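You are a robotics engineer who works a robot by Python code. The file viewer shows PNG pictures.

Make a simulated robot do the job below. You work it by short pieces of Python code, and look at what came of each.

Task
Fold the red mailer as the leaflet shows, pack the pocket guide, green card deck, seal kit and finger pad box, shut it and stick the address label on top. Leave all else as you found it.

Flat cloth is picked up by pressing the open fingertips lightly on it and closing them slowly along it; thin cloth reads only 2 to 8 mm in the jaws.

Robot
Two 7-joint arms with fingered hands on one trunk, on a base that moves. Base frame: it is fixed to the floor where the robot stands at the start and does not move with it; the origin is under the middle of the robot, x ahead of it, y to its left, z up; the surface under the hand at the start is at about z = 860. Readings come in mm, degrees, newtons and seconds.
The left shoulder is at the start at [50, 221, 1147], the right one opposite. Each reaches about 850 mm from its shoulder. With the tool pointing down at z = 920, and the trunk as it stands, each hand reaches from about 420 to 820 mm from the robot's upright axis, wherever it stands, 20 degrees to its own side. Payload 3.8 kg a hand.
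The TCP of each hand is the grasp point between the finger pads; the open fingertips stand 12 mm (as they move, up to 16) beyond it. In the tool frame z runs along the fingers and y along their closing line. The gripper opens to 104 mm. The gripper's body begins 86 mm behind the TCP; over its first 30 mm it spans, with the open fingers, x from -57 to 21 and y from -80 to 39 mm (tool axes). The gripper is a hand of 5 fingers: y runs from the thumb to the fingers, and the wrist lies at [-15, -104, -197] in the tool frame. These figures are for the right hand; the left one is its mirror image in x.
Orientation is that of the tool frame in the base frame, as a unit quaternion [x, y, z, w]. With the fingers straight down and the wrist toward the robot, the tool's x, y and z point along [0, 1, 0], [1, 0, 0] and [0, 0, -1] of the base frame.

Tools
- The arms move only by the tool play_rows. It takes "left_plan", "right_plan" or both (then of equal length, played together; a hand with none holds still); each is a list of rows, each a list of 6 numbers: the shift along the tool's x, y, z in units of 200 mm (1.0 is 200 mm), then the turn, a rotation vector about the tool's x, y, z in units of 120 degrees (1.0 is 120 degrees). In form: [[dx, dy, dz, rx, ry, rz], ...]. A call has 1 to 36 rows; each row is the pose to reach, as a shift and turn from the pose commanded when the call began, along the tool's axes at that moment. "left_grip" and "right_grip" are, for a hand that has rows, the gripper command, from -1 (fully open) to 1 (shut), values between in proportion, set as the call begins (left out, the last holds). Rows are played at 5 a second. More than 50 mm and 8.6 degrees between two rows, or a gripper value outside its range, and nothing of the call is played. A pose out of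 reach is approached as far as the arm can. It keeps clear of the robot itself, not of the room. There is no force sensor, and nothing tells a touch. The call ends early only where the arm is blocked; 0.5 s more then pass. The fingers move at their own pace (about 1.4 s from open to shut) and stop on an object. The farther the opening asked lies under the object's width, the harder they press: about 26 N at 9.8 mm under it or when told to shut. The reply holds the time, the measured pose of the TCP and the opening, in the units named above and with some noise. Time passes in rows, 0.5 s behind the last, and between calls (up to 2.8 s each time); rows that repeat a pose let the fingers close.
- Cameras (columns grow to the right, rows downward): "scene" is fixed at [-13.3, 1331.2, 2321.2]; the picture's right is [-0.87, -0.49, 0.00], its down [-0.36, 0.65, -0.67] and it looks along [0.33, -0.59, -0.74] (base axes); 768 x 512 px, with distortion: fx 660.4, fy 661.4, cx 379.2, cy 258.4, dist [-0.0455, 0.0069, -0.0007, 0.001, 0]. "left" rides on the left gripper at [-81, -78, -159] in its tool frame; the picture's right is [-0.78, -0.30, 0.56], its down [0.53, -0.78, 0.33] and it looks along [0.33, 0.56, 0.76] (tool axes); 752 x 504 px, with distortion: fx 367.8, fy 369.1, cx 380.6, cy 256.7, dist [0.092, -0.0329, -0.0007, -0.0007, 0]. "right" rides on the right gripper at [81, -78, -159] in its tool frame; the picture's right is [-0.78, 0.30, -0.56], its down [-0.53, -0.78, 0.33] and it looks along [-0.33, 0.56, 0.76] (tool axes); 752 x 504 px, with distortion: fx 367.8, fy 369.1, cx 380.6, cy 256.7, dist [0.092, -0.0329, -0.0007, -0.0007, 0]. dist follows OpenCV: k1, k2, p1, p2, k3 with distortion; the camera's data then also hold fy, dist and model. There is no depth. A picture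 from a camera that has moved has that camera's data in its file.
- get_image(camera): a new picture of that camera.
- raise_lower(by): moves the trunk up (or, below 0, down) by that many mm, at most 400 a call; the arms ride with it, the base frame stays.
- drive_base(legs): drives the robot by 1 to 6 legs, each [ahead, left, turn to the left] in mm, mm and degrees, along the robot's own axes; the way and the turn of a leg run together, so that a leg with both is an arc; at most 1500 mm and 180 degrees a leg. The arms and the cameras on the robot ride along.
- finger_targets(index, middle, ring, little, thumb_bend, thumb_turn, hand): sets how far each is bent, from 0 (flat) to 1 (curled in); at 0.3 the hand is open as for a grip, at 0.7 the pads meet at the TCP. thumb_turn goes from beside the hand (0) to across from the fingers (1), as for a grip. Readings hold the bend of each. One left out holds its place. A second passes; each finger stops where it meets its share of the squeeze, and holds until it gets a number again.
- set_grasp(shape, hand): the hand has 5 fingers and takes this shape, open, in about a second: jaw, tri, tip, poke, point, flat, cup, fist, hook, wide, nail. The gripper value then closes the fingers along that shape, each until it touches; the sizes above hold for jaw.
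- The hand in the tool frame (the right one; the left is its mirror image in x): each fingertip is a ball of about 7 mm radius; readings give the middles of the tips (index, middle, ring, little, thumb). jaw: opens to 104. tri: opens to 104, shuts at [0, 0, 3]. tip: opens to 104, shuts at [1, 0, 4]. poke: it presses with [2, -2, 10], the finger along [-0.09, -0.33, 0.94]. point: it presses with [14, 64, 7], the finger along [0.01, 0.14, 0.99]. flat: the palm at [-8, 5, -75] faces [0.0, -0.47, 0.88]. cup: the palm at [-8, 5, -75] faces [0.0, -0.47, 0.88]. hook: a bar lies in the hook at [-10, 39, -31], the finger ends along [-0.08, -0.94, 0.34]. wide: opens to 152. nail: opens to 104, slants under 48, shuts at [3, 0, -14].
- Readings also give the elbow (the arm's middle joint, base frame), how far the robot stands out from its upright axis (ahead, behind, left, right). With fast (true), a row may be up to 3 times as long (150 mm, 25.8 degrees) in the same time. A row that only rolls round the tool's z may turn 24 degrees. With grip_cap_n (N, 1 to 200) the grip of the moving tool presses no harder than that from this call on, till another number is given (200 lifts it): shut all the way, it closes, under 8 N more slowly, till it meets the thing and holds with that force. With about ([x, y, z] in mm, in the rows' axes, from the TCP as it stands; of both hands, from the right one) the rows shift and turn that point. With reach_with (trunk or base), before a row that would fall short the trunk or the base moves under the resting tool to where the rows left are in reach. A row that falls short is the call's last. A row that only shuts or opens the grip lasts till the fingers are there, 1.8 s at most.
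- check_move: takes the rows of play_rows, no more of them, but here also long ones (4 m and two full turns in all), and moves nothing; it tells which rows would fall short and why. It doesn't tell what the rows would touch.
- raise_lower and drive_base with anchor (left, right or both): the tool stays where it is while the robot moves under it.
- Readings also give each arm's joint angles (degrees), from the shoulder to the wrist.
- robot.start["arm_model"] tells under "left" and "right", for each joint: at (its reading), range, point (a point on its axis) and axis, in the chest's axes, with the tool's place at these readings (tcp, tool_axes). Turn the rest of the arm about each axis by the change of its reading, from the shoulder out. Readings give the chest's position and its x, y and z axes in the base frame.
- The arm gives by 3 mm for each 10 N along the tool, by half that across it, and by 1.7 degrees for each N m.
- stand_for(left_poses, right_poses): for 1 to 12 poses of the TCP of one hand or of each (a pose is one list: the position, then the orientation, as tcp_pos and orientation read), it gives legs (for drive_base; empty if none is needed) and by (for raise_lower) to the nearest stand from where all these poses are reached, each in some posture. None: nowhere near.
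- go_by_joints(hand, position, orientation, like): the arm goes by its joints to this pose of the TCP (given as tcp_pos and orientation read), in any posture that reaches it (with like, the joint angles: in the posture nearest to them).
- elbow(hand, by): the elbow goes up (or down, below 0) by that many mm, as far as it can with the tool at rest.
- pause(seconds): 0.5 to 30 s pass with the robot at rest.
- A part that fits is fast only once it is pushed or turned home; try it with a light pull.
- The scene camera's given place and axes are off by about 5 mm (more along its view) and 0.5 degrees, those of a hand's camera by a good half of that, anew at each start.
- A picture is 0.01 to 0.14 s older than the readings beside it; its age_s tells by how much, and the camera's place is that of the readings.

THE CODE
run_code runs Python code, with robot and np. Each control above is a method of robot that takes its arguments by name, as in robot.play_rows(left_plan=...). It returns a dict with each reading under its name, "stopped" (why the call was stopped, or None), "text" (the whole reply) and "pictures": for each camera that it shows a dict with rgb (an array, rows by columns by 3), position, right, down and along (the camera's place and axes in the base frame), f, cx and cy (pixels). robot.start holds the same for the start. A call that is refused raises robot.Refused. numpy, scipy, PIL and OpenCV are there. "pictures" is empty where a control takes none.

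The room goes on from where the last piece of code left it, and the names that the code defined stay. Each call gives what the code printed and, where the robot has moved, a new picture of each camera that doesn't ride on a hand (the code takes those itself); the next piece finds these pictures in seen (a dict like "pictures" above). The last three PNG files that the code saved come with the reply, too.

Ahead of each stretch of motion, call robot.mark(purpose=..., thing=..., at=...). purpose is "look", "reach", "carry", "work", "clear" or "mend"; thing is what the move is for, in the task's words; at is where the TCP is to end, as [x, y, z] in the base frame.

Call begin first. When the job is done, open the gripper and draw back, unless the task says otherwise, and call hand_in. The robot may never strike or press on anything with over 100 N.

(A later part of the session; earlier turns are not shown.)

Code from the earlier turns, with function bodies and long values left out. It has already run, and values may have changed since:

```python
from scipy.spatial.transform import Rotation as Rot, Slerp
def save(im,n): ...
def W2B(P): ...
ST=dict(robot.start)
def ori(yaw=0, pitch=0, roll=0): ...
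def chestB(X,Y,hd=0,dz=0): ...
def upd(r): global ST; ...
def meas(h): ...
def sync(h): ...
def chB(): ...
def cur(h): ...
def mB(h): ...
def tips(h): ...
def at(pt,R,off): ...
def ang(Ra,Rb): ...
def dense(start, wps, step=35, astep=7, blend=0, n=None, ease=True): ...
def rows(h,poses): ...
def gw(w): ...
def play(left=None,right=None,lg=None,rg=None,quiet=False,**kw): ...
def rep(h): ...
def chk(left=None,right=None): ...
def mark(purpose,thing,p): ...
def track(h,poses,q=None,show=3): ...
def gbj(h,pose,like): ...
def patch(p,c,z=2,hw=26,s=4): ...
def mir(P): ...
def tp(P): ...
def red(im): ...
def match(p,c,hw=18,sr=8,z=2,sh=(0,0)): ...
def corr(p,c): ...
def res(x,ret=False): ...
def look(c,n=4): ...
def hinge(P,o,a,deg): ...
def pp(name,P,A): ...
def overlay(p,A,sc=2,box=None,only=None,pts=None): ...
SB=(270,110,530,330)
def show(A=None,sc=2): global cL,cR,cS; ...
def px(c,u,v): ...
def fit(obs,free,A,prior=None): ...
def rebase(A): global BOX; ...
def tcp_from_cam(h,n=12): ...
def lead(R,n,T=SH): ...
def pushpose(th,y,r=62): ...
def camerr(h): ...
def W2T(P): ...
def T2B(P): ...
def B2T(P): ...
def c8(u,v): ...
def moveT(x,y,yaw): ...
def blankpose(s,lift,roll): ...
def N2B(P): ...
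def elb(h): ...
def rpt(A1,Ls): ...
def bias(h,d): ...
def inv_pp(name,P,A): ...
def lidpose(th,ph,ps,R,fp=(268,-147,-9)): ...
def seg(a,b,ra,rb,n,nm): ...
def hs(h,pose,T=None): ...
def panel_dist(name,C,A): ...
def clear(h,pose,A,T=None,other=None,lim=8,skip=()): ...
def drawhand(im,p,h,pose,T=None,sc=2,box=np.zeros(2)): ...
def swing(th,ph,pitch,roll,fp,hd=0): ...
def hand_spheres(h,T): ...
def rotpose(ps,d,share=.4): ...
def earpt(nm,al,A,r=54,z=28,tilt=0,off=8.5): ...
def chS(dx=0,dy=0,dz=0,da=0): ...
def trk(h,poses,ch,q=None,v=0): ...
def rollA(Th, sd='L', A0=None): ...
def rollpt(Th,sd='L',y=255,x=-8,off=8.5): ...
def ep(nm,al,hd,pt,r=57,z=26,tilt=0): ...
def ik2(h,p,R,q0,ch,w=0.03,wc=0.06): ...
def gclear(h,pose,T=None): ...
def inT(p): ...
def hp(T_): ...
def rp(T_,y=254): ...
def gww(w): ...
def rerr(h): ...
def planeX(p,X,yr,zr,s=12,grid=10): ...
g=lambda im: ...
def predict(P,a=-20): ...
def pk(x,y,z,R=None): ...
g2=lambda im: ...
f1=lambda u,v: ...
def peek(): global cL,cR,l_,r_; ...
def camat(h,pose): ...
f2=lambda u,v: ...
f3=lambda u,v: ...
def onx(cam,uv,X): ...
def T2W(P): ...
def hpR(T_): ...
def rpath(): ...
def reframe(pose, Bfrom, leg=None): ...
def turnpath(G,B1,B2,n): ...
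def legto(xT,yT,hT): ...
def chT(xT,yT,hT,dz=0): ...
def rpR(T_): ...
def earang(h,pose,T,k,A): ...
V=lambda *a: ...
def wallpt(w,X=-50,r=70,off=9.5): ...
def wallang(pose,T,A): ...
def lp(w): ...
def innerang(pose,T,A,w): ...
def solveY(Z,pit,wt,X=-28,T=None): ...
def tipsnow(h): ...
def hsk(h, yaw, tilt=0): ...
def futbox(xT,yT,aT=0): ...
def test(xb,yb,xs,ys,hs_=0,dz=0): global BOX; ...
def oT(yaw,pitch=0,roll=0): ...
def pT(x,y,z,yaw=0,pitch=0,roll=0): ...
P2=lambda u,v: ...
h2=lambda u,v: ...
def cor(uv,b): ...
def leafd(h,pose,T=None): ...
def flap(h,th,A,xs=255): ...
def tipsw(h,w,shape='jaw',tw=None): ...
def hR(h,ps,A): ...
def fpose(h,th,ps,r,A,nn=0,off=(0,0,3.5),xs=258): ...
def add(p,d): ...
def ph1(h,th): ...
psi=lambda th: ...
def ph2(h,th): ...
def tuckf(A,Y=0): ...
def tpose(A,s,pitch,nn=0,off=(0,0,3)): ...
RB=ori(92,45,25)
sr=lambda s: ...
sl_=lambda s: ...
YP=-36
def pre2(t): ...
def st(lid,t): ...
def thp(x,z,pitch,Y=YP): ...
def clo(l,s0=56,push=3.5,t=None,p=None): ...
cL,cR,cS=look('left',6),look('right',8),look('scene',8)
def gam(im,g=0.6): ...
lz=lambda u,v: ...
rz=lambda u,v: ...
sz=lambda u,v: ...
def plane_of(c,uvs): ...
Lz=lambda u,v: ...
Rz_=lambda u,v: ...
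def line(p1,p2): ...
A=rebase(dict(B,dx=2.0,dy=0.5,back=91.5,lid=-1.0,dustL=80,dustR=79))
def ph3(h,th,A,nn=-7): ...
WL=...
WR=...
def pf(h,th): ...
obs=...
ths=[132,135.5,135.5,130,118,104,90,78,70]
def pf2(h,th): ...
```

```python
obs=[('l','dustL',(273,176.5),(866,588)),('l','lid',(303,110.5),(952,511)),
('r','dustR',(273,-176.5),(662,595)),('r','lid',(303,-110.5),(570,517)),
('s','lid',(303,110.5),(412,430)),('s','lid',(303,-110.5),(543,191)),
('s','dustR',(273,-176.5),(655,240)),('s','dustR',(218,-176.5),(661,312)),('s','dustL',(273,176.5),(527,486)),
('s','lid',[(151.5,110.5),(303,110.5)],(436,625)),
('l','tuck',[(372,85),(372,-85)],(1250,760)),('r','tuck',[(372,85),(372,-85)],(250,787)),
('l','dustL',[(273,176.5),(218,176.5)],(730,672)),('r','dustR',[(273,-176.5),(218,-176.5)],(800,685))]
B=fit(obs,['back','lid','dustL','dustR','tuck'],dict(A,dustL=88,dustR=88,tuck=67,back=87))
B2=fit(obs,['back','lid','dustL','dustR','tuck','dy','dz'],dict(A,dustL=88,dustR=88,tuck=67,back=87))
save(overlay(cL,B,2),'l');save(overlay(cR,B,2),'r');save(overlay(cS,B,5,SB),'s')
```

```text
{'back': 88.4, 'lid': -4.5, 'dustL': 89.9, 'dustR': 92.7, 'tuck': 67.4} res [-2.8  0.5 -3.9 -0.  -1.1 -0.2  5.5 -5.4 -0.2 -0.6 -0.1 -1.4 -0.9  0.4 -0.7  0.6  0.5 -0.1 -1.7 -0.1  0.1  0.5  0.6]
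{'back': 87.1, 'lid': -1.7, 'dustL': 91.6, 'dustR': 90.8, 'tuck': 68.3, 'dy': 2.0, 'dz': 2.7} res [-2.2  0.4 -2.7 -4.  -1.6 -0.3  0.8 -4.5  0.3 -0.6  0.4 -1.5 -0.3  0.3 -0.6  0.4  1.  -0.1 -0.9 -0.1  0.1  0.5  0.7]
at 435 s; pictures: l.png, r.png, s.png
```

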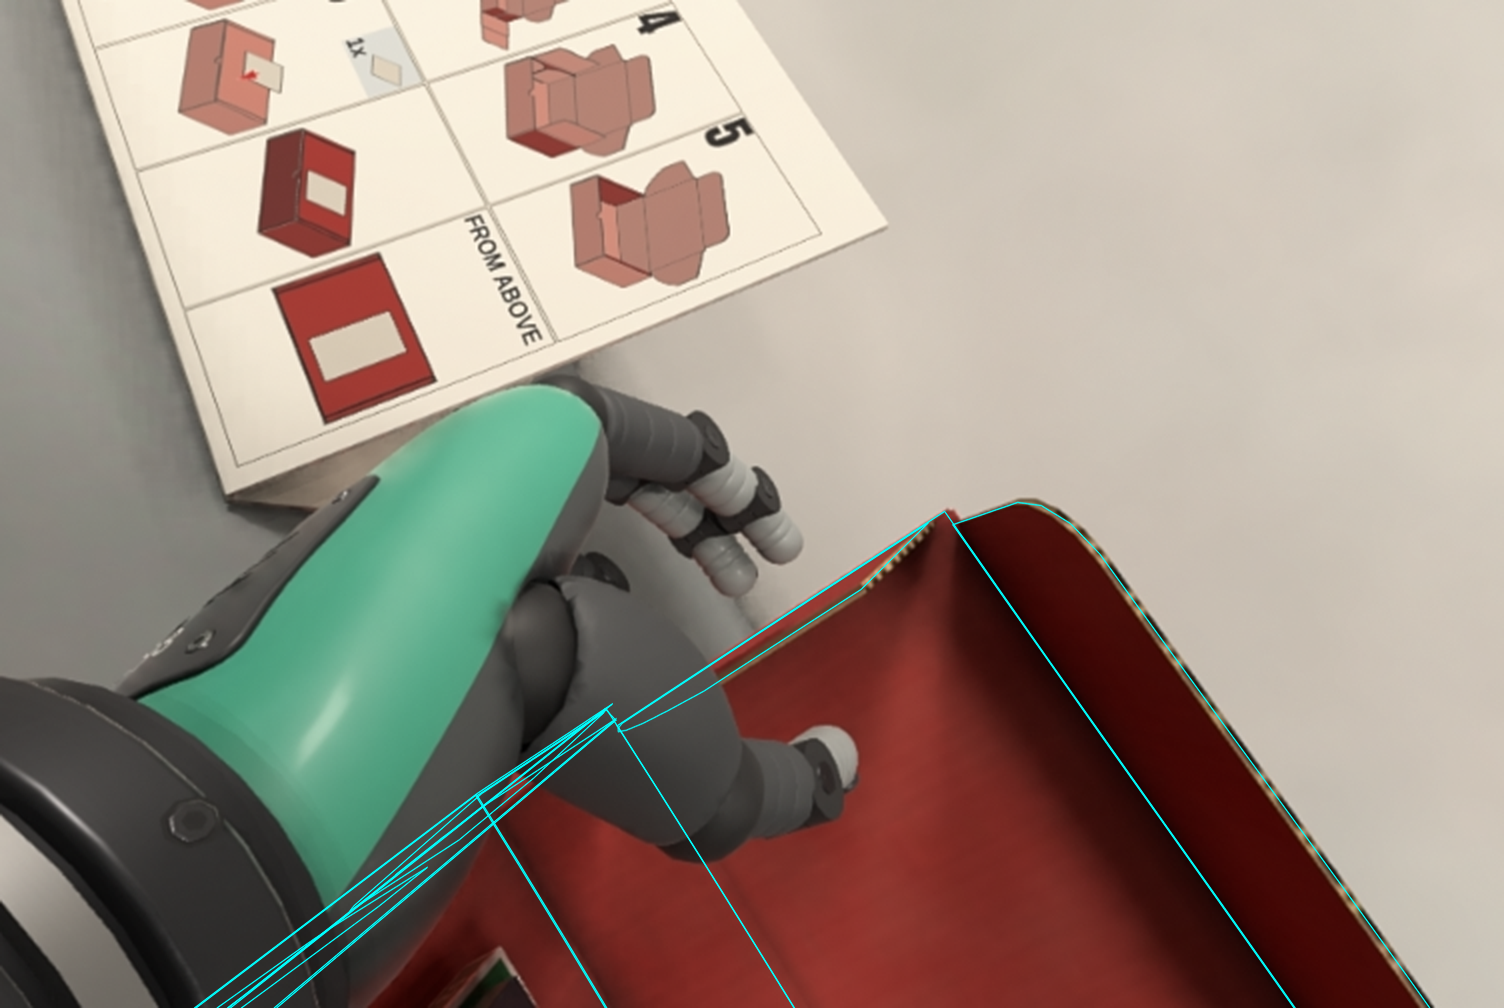

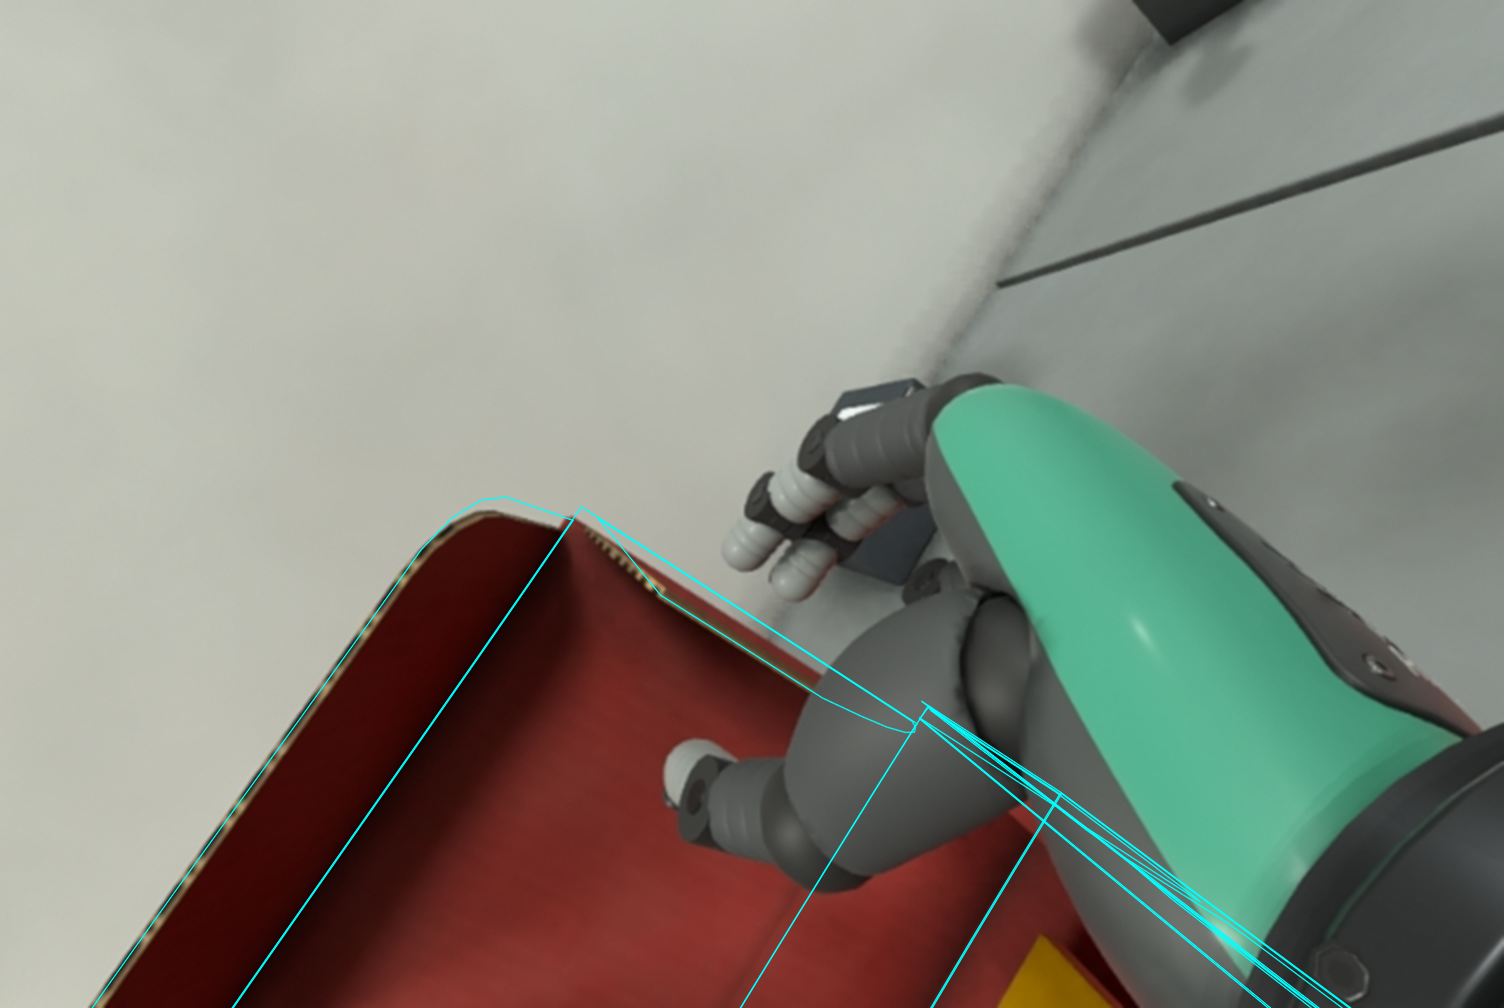

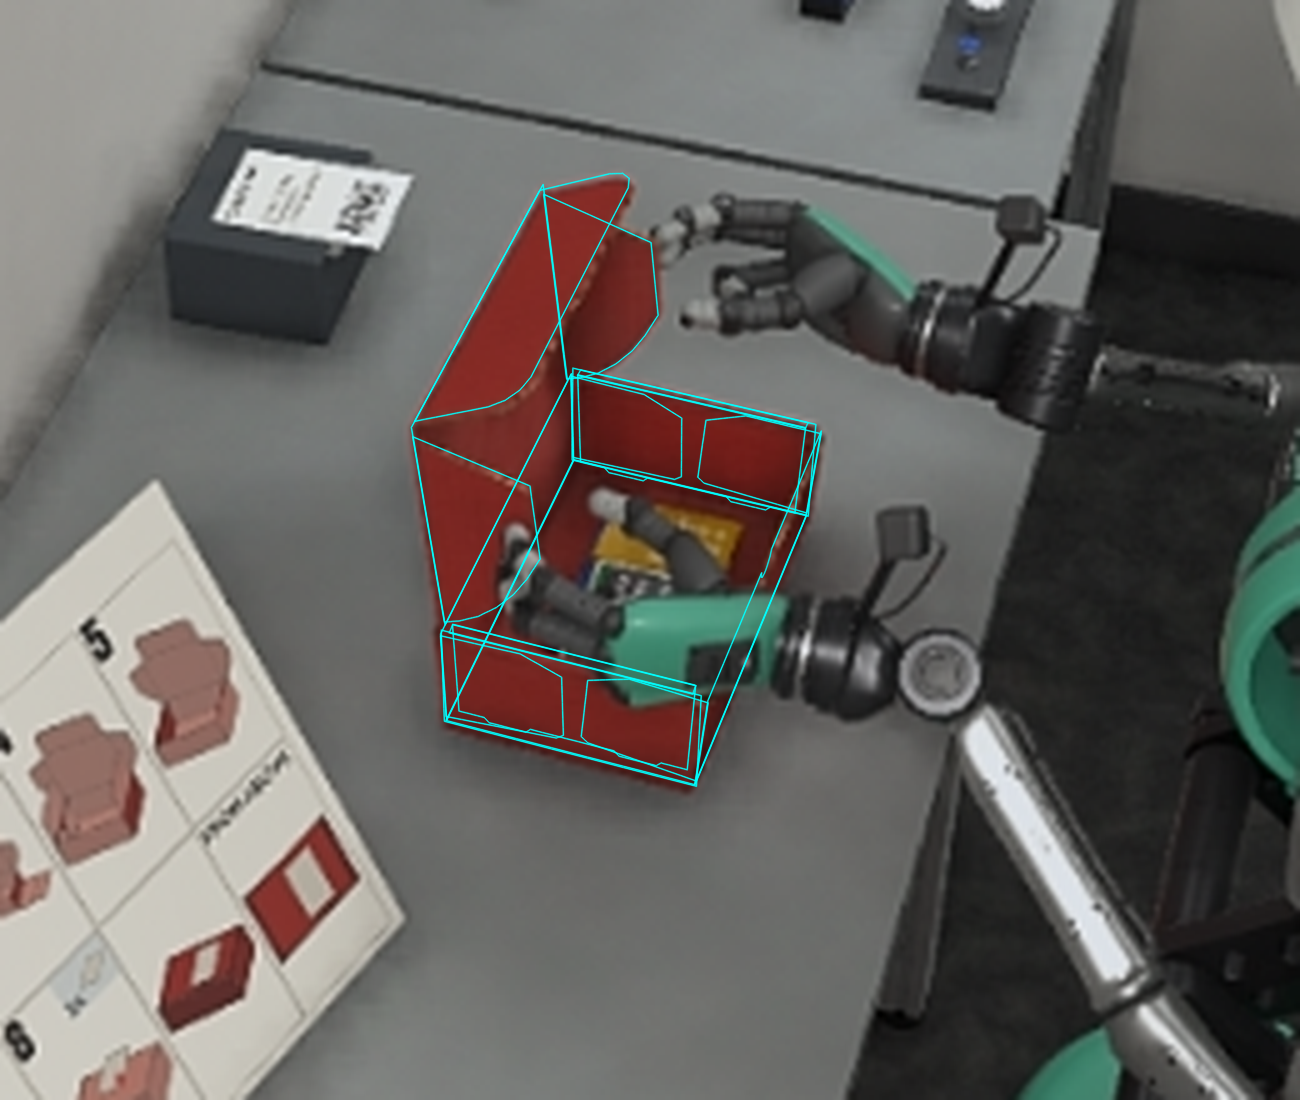

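```python
A=dict(A,back=88,lid=-3.8,dustL=91,dustR=90.5,tuck=67.6)
WC=50
TLc=np.array([[-9.3,31.5,4.6],[8.7,31.9,3.9],[25.4,-6.8,-54.4],[35.9,-8.6,-62.2],[0.4,-32.9,3.5]])
THC=V(0,-32.9,3.5);FIC=V(0,31.7,4.2)
PH0=180-A['back']-A['lid'];T0=A['tuck']
def st(ph,t,back=88.6): return dict(A,back=back,lid=180-ph-back,tuck=t)
def fgap(B,pose):
    o=pp('lid',[303,YP,0.7],B);u=pp('lid',[302,YP,0.7],B)-o;n=o-pp('lid',[303,YP,1.7],B);F=pose[0]+pose[1]@FIC-o
    return F@n,F@u
KPH=[21,26,35,45,60,72,78,84,90,PH0];KTT=[100.5,101,100,98,96,93.5,88,81,74.3,T0]
def cl2(ph,t=None,back=88.6,s0=54,rr=7.2):
    t=np.interp(ph,KPH,KTT) if t is None else t;B=st(ph,t,back);p=3.
    for it in range(4):
        s=s0-7*np.radians((PH0-T0+3)-(ph-t+p));o,u,n=tuckf(B,YP)
        f=lambda p:fgap(B,at(o+s*u-rr*n,ori(0,p),THC))[0]-rr
        ps=np.arange(3,60,.1);g=np.array([f(x) for x in ps]);p=3. if g[0]>0 else ps[np.argmax(g>0)]
    return B,at(o+s*u-rr*n,ori(0,p),THC),s,p,t
for ph in [PH0,90,84,78,72,66,60,52,45,35,26,21]:
    B,P,s,p,t=cl2(ph);tip=pp('tuck',[372,YP,.7],B)
    print(round(ph),'t',round(t),'s %.0f p %.0f'%(s,p),P[0].round(),'gap,a',np.round(fgap(B,P)),'tip',tip.round()[[0,2]],clear('left',P,B,TLc,lim=6))
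o,u,n=tuckf(A,YP)
hov=at(o+54*u-22*n,ori(0,3),THC);print('hov',hov[0].round())
c=cur('left');slL=Slerp([0,1],Rot.from_matrix([c[1],hov[1]]))
c2=cur('right');slR=Slerp([0,1],Rot.from_matrix([c2[1],RB]))
print([round(ang(w[1],WL[-1][1])/ang(WL[0][1],WL[-1][1]),2) for w in WL],[round(ang(w[1],WR[-1][1])/ang(WR[0][1],WR[-1][1]),2) for w in WR],ang(c[1],hov[1]),ang(c2[1],RB))
```

```text
96 t 68 s 54 p 3 [ 83. -36. 263.] gap,a [ 17. -36.] tip [ 34. 259.] {'thumbT>tuck-': -3}
90 t 74 s 52 p 3 [ 63. -36. 253.] gap,a [ 16. -24.] tip [ 13. 245.] {'thumbT>tuck-': -3}
84 t 81 s 51 p 3 [ 46. -36. 241.] gap,a [ 15. -11.] tip [ -5. 229.] {'thumbT>tuck-': -3}
78 t 88 s 49 p 3 [ 31. -36. 227.] gap,a [15.  2.] tip [-20. 211.] {'indexT>lid-': 5, 'middleT>lid-': 6, 'thumbT>tuck-': -2}
72 t 94 s 48 p 3 [ 18. -36. 214.] gap,a [14. 13.] tip [-32. 194.] {'indexT>lid-': 4, 'middleT>lid-': 5, 'thumbT>tuck-': -3}
66 t 95 s 47 p 3 [  6. -36. 202.] gap,a [13. 21.] tip [-43. 180.] {'indexT>lid-': 3, 'middleT>lid-': 4, 'thumbT>tuck-': -2}
60 t 96 s 46 p 3 [ -5. -36. 190.] gap,a [11. 28.] tip [-52. 166.] {'indexT>lid-': 1, 'middleT>lid-': 2, 'thumbT>tuck-': -3}
52 t 97 s 45 p 4 [-18. -36. 173.] gap,a [ 7. 35.] tip [-63. 146.] {'indexT>lid-': -2, 'middleT>lid-': -2, 'thumbT>tuck-': -3}
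45 t 98 s 45 p 10 [-29. -36. 160.] gap,a [ 7. 36.] tip [-69. 127.] {'indexT>lid-': -2, 'middleT>lid-': -2, 'thumbT>tuck-': -3}
35 t 100 s 45 p 20 [-40. -36. 139.] gap,a [ 7. 38.] tip [-74. 100.] {'indexT>lid-': -2, 'middleT>lid-': -2, 'thumbT>tuck-': -2}
26 t 101 s 45 p 29 [-48. -36. 119.] gap,a [ 7. 39.] tip [-75.  75.] {'indexT>lid-': -2, 'middleT>lid-': -2, 'thumbM>tuck-': 6, 'thumbT>tuck-': -2}
21 t 100 s 45 p 34 [-52. -36. 108.] gap,a [ 7. 39.] tip [-75.  62.] {'thumbT>front+': 4, 'indexT>lid-': -2, 'middleT>lid-': -2, 'thumbT>tuck-': -3}
hov [ 91. -36. 276.]
[np.float64(1.0), np.float64(0.66), np.float64(0.25), np.float64(0.01), np.float64(0.0), np.float64(0.0)] [np.float64(1.0), np.float64(0.9), np.float64(0.42), np.float64(0.02), np.float64(0.0), np.float64(0.0)] 102.7327364231697 116.637651859449
at 435 s; pictures: none, as the robot has not moved
```

```python
wL=[(V(3,136,183),sl_(0.01)),(V(12,164,196),sl_(.06)),(V(42,176,243),sl_(.3)),(V(70,122,296),sl_(.68)),(V(88,30,300),sl_(.97)),hov]
wR=[(V(0,-136,180),sr(0.01)),(V(10,-170,175),sr(.06)),(V(60,-208,143),sr(.44)),(V(116,-165,86),sr(.9)),(V(112,-72,54),sr(1)),(V(100,-50,46),RB)]
PL=dense(cur('left'),wL,step=40,astep=7,blend=.8,n=21);PR=dense(cur('right'),wR,step=40,astep=7,blend=.8,n=21)
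for i,(a,b) in enumerate(zip(PL,PR)):
    print(i,a[0].round(),clear('left',a,A,TLc,lim=14),leafd('left',a,TLc),b[0].round(),clear('right',b,A,tipsw('right',max(0,46-i*15),'tri'),lim=14),round(ang(a[1],PL[i-1][1]),1),round(ang(b[1],PR[i-1][1]),1))
Q,E=trk('left',PL+[cl2(ph)[1] for ph in [PH0,90,84,78,72,66,60,52,45,35,26,21]],chB(),v=3);print(E.max())
Q,E=trk('right',PR,chB(),v=5);print(E.max())
```

```text
0 [  5. 128. 182.] {} (124, 'middleP') [   3. -127.  179.] {} 102.0 115.8
1 [ 10. 153. 193.] {} (113, 'middleM') [   8. -159.  176.] {} 4.3 5.0
2 [ 17. 166. 205.] {} (107, 'middleM') [  16. -174.  171.] {} 5.7 6.5
3 [ 25. 169. 216.] {} (105, 'middleT') [  23. -180.  166.] {} 5.8 6.5
4 [ 32. 172. 227.] {} (103, 'middleT') [  31. -186.  162.] {} 5.8 6.5
5 [ 38. 174. 237.] {} (101, 'middleT') [  38. -191.  157.] {} 5.8 6.5
6 [ 44. 171. 247.] {} (101, 'middleT') [  46. -197.  152.] {} 5.8 6.5
7 [ 48. 164. 255.] {} (103, 'middleM') [  53. -203.  148.] {} 5.8 6.5
8 [ 52. 156. 263.] {} (104, 'middleM') [  60. -205.  142.] {} 5.8 6.5
9 [ 57. 148. 271.] {} (107, 'middleM') [  67. -203.  136.] {} 5.8 6.5
10 [ 61. 140. 279.] {} (110, 'middleM') [  74. -197.  129.] {} 5.8 6.5
11 [ 65. 132. 286.] {} (114, 'middleM') [  81. -192.  122.] {} 5.8 6.5
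12 [ 69. 122. 293.] {} (119, 'middleM') [  88. -187.  115.] {} 5.8 6.5
13 [ 73. 108. 296.] {} (128, 'middleM') [  94. -182.  108.] {} 5.8 6.5
14 [ 76.  90. 297.] {} (141, 'middleP') [ 101. -176.  101.] {} 5.8 6.5
15 [ 80.  72. 298.] {} (153, 'ringP') [ 108. -171.   94.] {} 5.8 6.5
16 [ 83.  55. 299.] {} (166, 'littleP') [ 114. -161.   86.] {} 5.8 6.5
17 [ 86.  35. 298.] {} (181, 'littleP') [ 115. -135.   76.] {} 5.8 4.8
18 [ 89.  10. 292.] {} (199, 'littleP') [ 113. -100.   64.] {} 3.1 4.4
19 [ 90. -20. 282.] {} (222, 'littleP') [108. -66.  52.] {'indexT>back-': 12} 1.4 3.5
20 [ 91. -36. 276.] {'thumbT>tuck-': 12} (235, 'littleP') [100. -50.  46.] {'indexM>back-': 13, 'indexT>back-': 4, 'thumbB>back-': 12, 'thumbM>back-': 9, 'thumbT>back-': 8, 'indexM>lid-': 13, 'indexT>lid-': 13, 'thumbB>lid-': 13} 0.7 0.0
0 [  5. 128. 182.] e0.0 [ -1.  29. -16. 140. -33. -46. 140.] el [-470.  312.   28.]
3 [ 25. 169. 216.] e0.0 [  8.  54.  -6. 141.  -0. -50. 131.] el [-432.  411.  112.]
6 [ 44. 171. 247.] e0.0 [ 29.  66. -13. 135.  28. -54. 112.] el [-390.  443.  182.]
9 [ 57. 148. 271.] e0.0 [ 54.  58. -26. 127.  44. -69.  88.] el [-323.  423.  193.]
12 [ 69. 122. 293.] e0.0 [ 74.  47. -36. 116.  50. -84.  71.] el [-257.  386.  222.]
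15 [ 80.  72. 298.] e0.0 [ 87.  34. -46. 103.  51. -96.  59.] el [-203.  330.  261.]
18 [ 89.  10. 292.] e0.0 [  96.   19.  -55.   88.   50. -101.   51.] el [-171.  261.  296.]
21 [ 83. -36. 263.] e0.0 [  95.   14.  -58.   86.   47. -101.   55.] el [-163.  232.  290.]
24 [ 31. -36. 227.] e0.0 [  90.   18.  -59.  102.   47. -105.   63.] el [-170.  255.  261.]
27 [ -5. -36. 190.] e0.0 [  85.   21.  -61.  112.   45. -107.   68.] el [-177.  269.  237.]
30 [-40. -36. 139.] e0.0 [  79.   28.  -75.  130.   22. -104.   80.] el [-197.  298.  206.]
0.005308439827586792
0 [   3. -127.  179.] e0.0 [  6.  25. -34. 138. -50. -58. 145.] el [-416. -373.   15.]
5 [  38. -191.  157.] e0.0 [ -2.  41.  -7. 124. -51.  -6. 162.] el [-437. -455.   63.]
10 [  74. -197.  129.] e0.0 [ 19.  35.  -5.  93. -48.  43. 144.] el [-353. -426.   56.]
15 [ 108. -171.   94.] e0.0 [ 53.  27. -21.  52. -55.  80. 125.] el [-225. -381.  118.]
20 [100. -50.  46.] e0.0 [ 66.  11. -32.  31. -65.  86. 110.] el [-174. -295.  155.]
0.00895206791824835
at 435 s; pictures: none, as the robot has not moved
```

```python
wR[-1]=(V(96,-47,45),RB)
PR=dense(cur('right'),wR,step=40,astep=7,blend=.8,n=21)
mark('reach','lid of the red mailer',hov[0])
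play(left=PL,right=PR,lg=gw(WC),rg=1)
print(np.round(ST['left_fingertips'],1))
show(A)
```

```text
left t 440.0 tcp [ 94.2 -38.4 275.3] err [ 3.4 -2.4 -0.7] aerr 0.4 w 49.3 q [  98.   12.  -59.   82.   48. -100.   53.]
   tips [[126.2, -48.1, 272.7], [125.7, -29.1, 273.2], [84.3, -13.1, 329.3], [82.0, -2.6, 337.0], [61.0, -38.5, 271.3]]
right t 440.0 tcp [ 99.  -48.4  45.9] err [ 3.  -1.4  0.9] aerr 0.3 w 0.0 q [ 68.  12. -39.  30. -57.  84. 109.]
   tips [[90.8, -44.4, 48.4], [107.9, -46.2, 40.8], [142.3, -97.0, 74.8], [153.7, -100.3, 70.9], [97.8, -48.3, 44.5]]
[[ -9.9  31.7   4.4]
 [  9.1  31.4   3.9]
 [ 25.4  -6.8 -54.4]
 [ 35.9  -8.6 -62.2]
 [  0.  -33.4   2.1]]
at 440 s; pictures: scene, l.png, r.png, s.png
```

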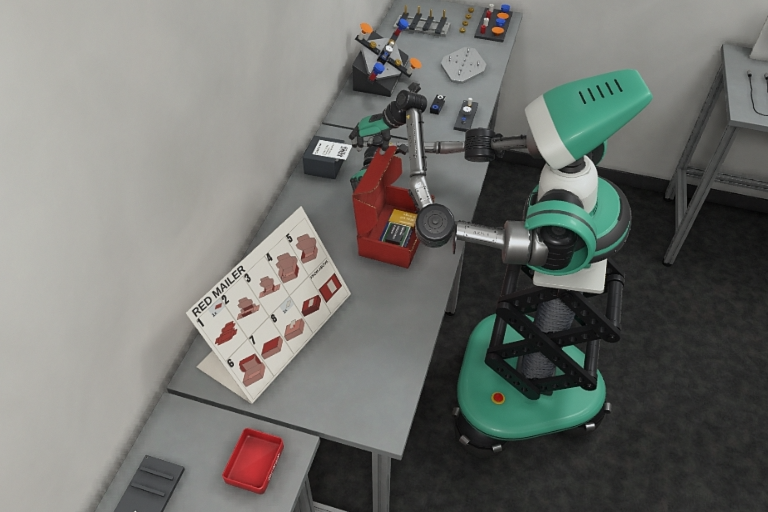

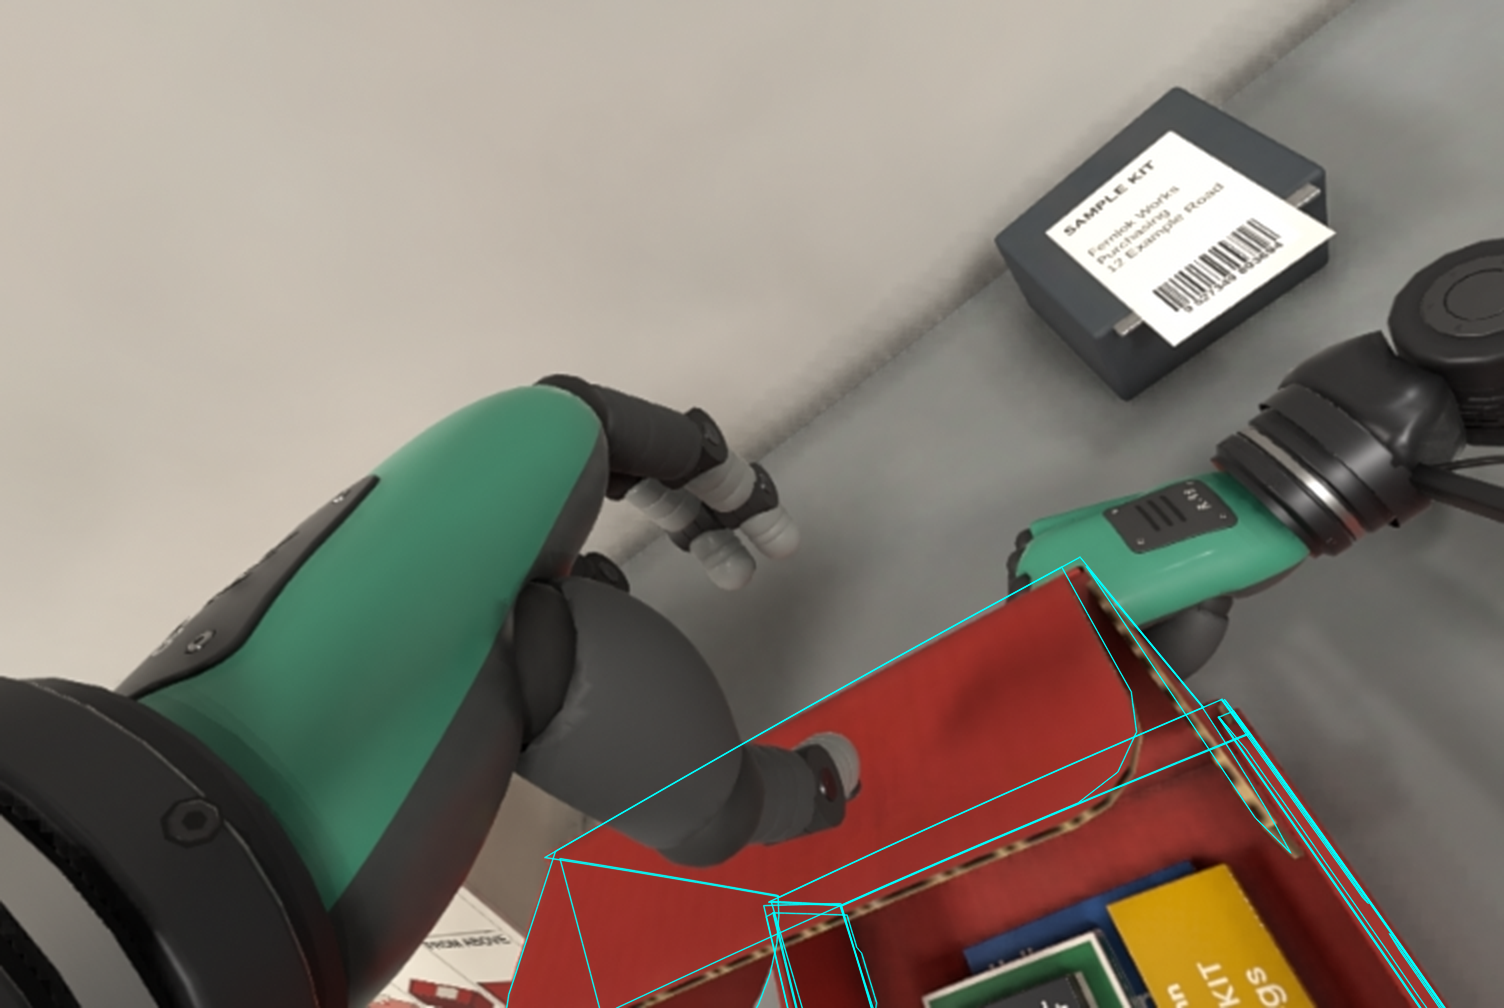

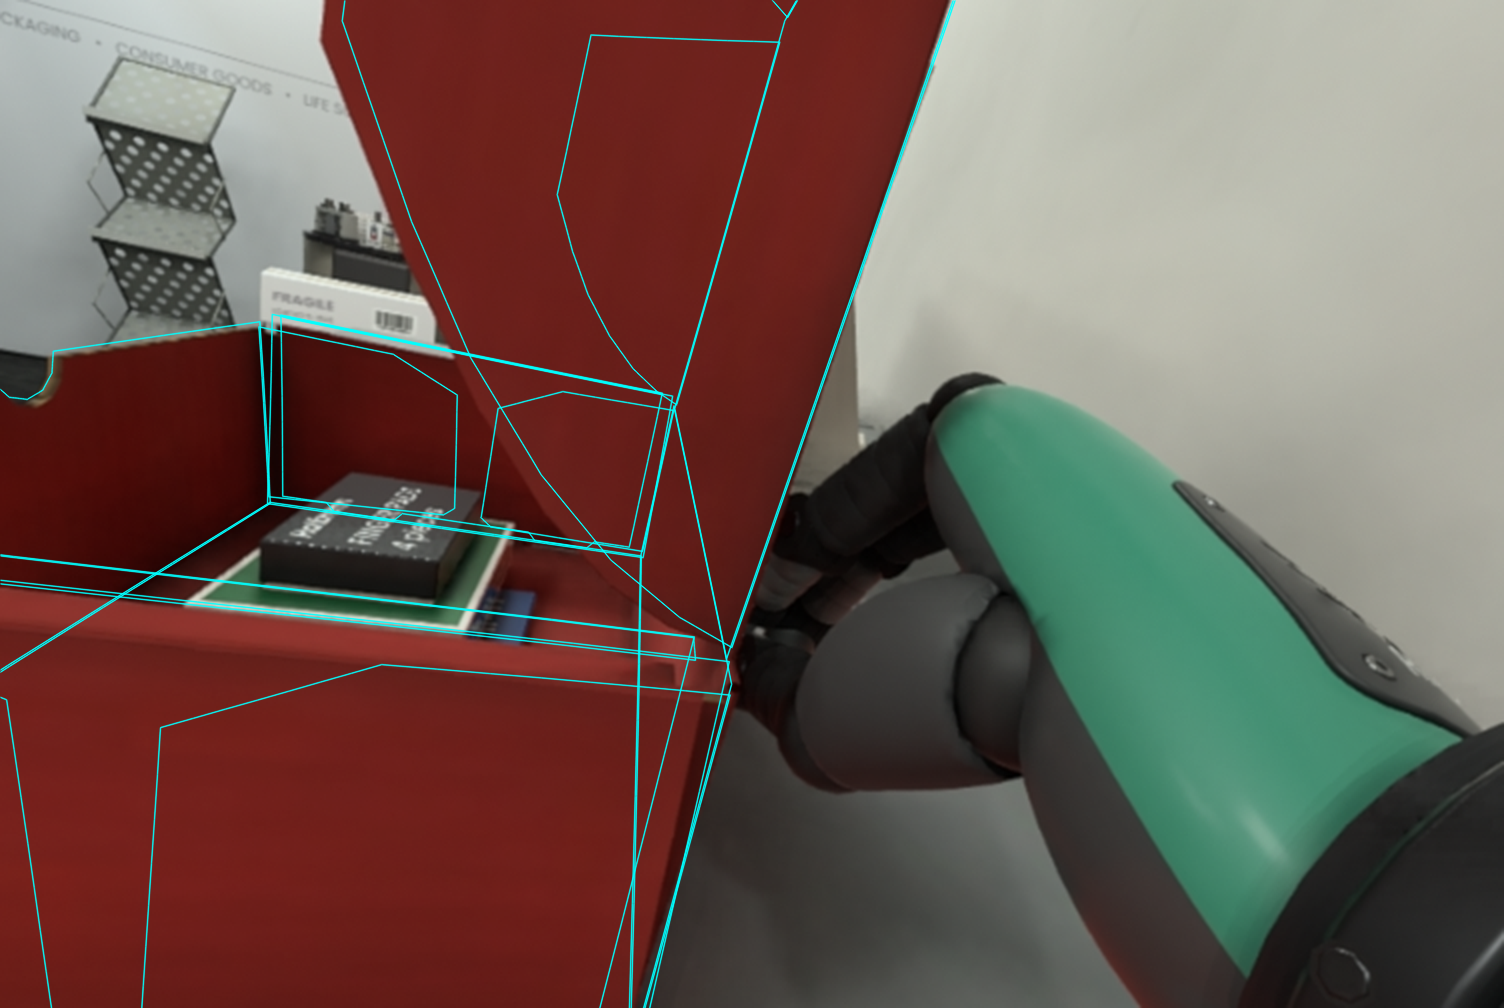

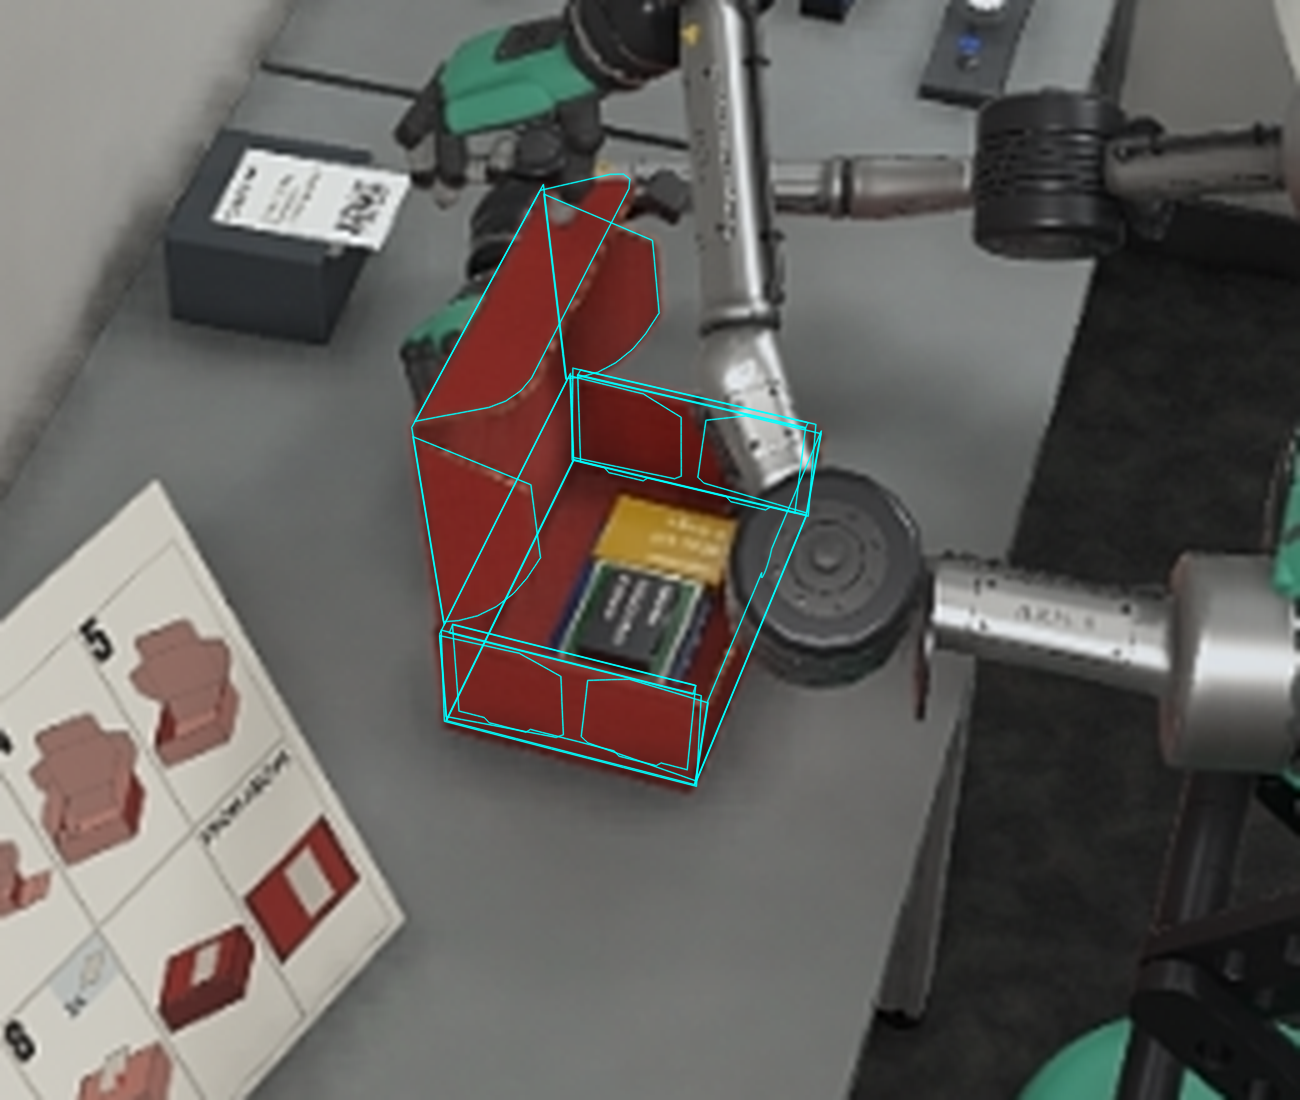

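```python
THC=V(0,-33.2,2.8)
BL=V(-3,1.5,0)
phs=[PH0,92,87,81,75,70,65,61]
seq=[add(cl2(ph)[1],BL) for ph in phs]
mark('work','lid of the red mailer',seq[-1][0])
play(left=seq,right=[(V(92.5,-46,45),RB)])
B=cl2(61)[0];show(B)
```

```text
left t 442.6 tcp [ -6.9 -36.  192.8] err [-0.7 -1.5  1.1] aerr 0.4 w 50.7 q [  88.   22.  -64.  112.   48. -105.   70.]
   tips [[25.0, -45.7, 189.9], [24.6, -26.7, 190.4], [-16.5, -10.7, 246.8], [-18.7, -0.2, 254.5], [-40.2, -36.2, 189.1]]
right t 442.6 tcp [ 96.2 -47.4  46. ] err [ 3.7 -1.4  1. ] aerr 0.4 w 0.0 q [ 66.  13. -39.  33. -57.  84. 110.]
   tips [[87.9, -43.3, 48.5], [105.1, -45.1, 40.9], [139.1, -96.3, 74.8], [150.4, -99.7, 70.9], [95.0, -47.2, 44.6]]
at 443 s; pictures: scene, l.png, r.png, s.png
```

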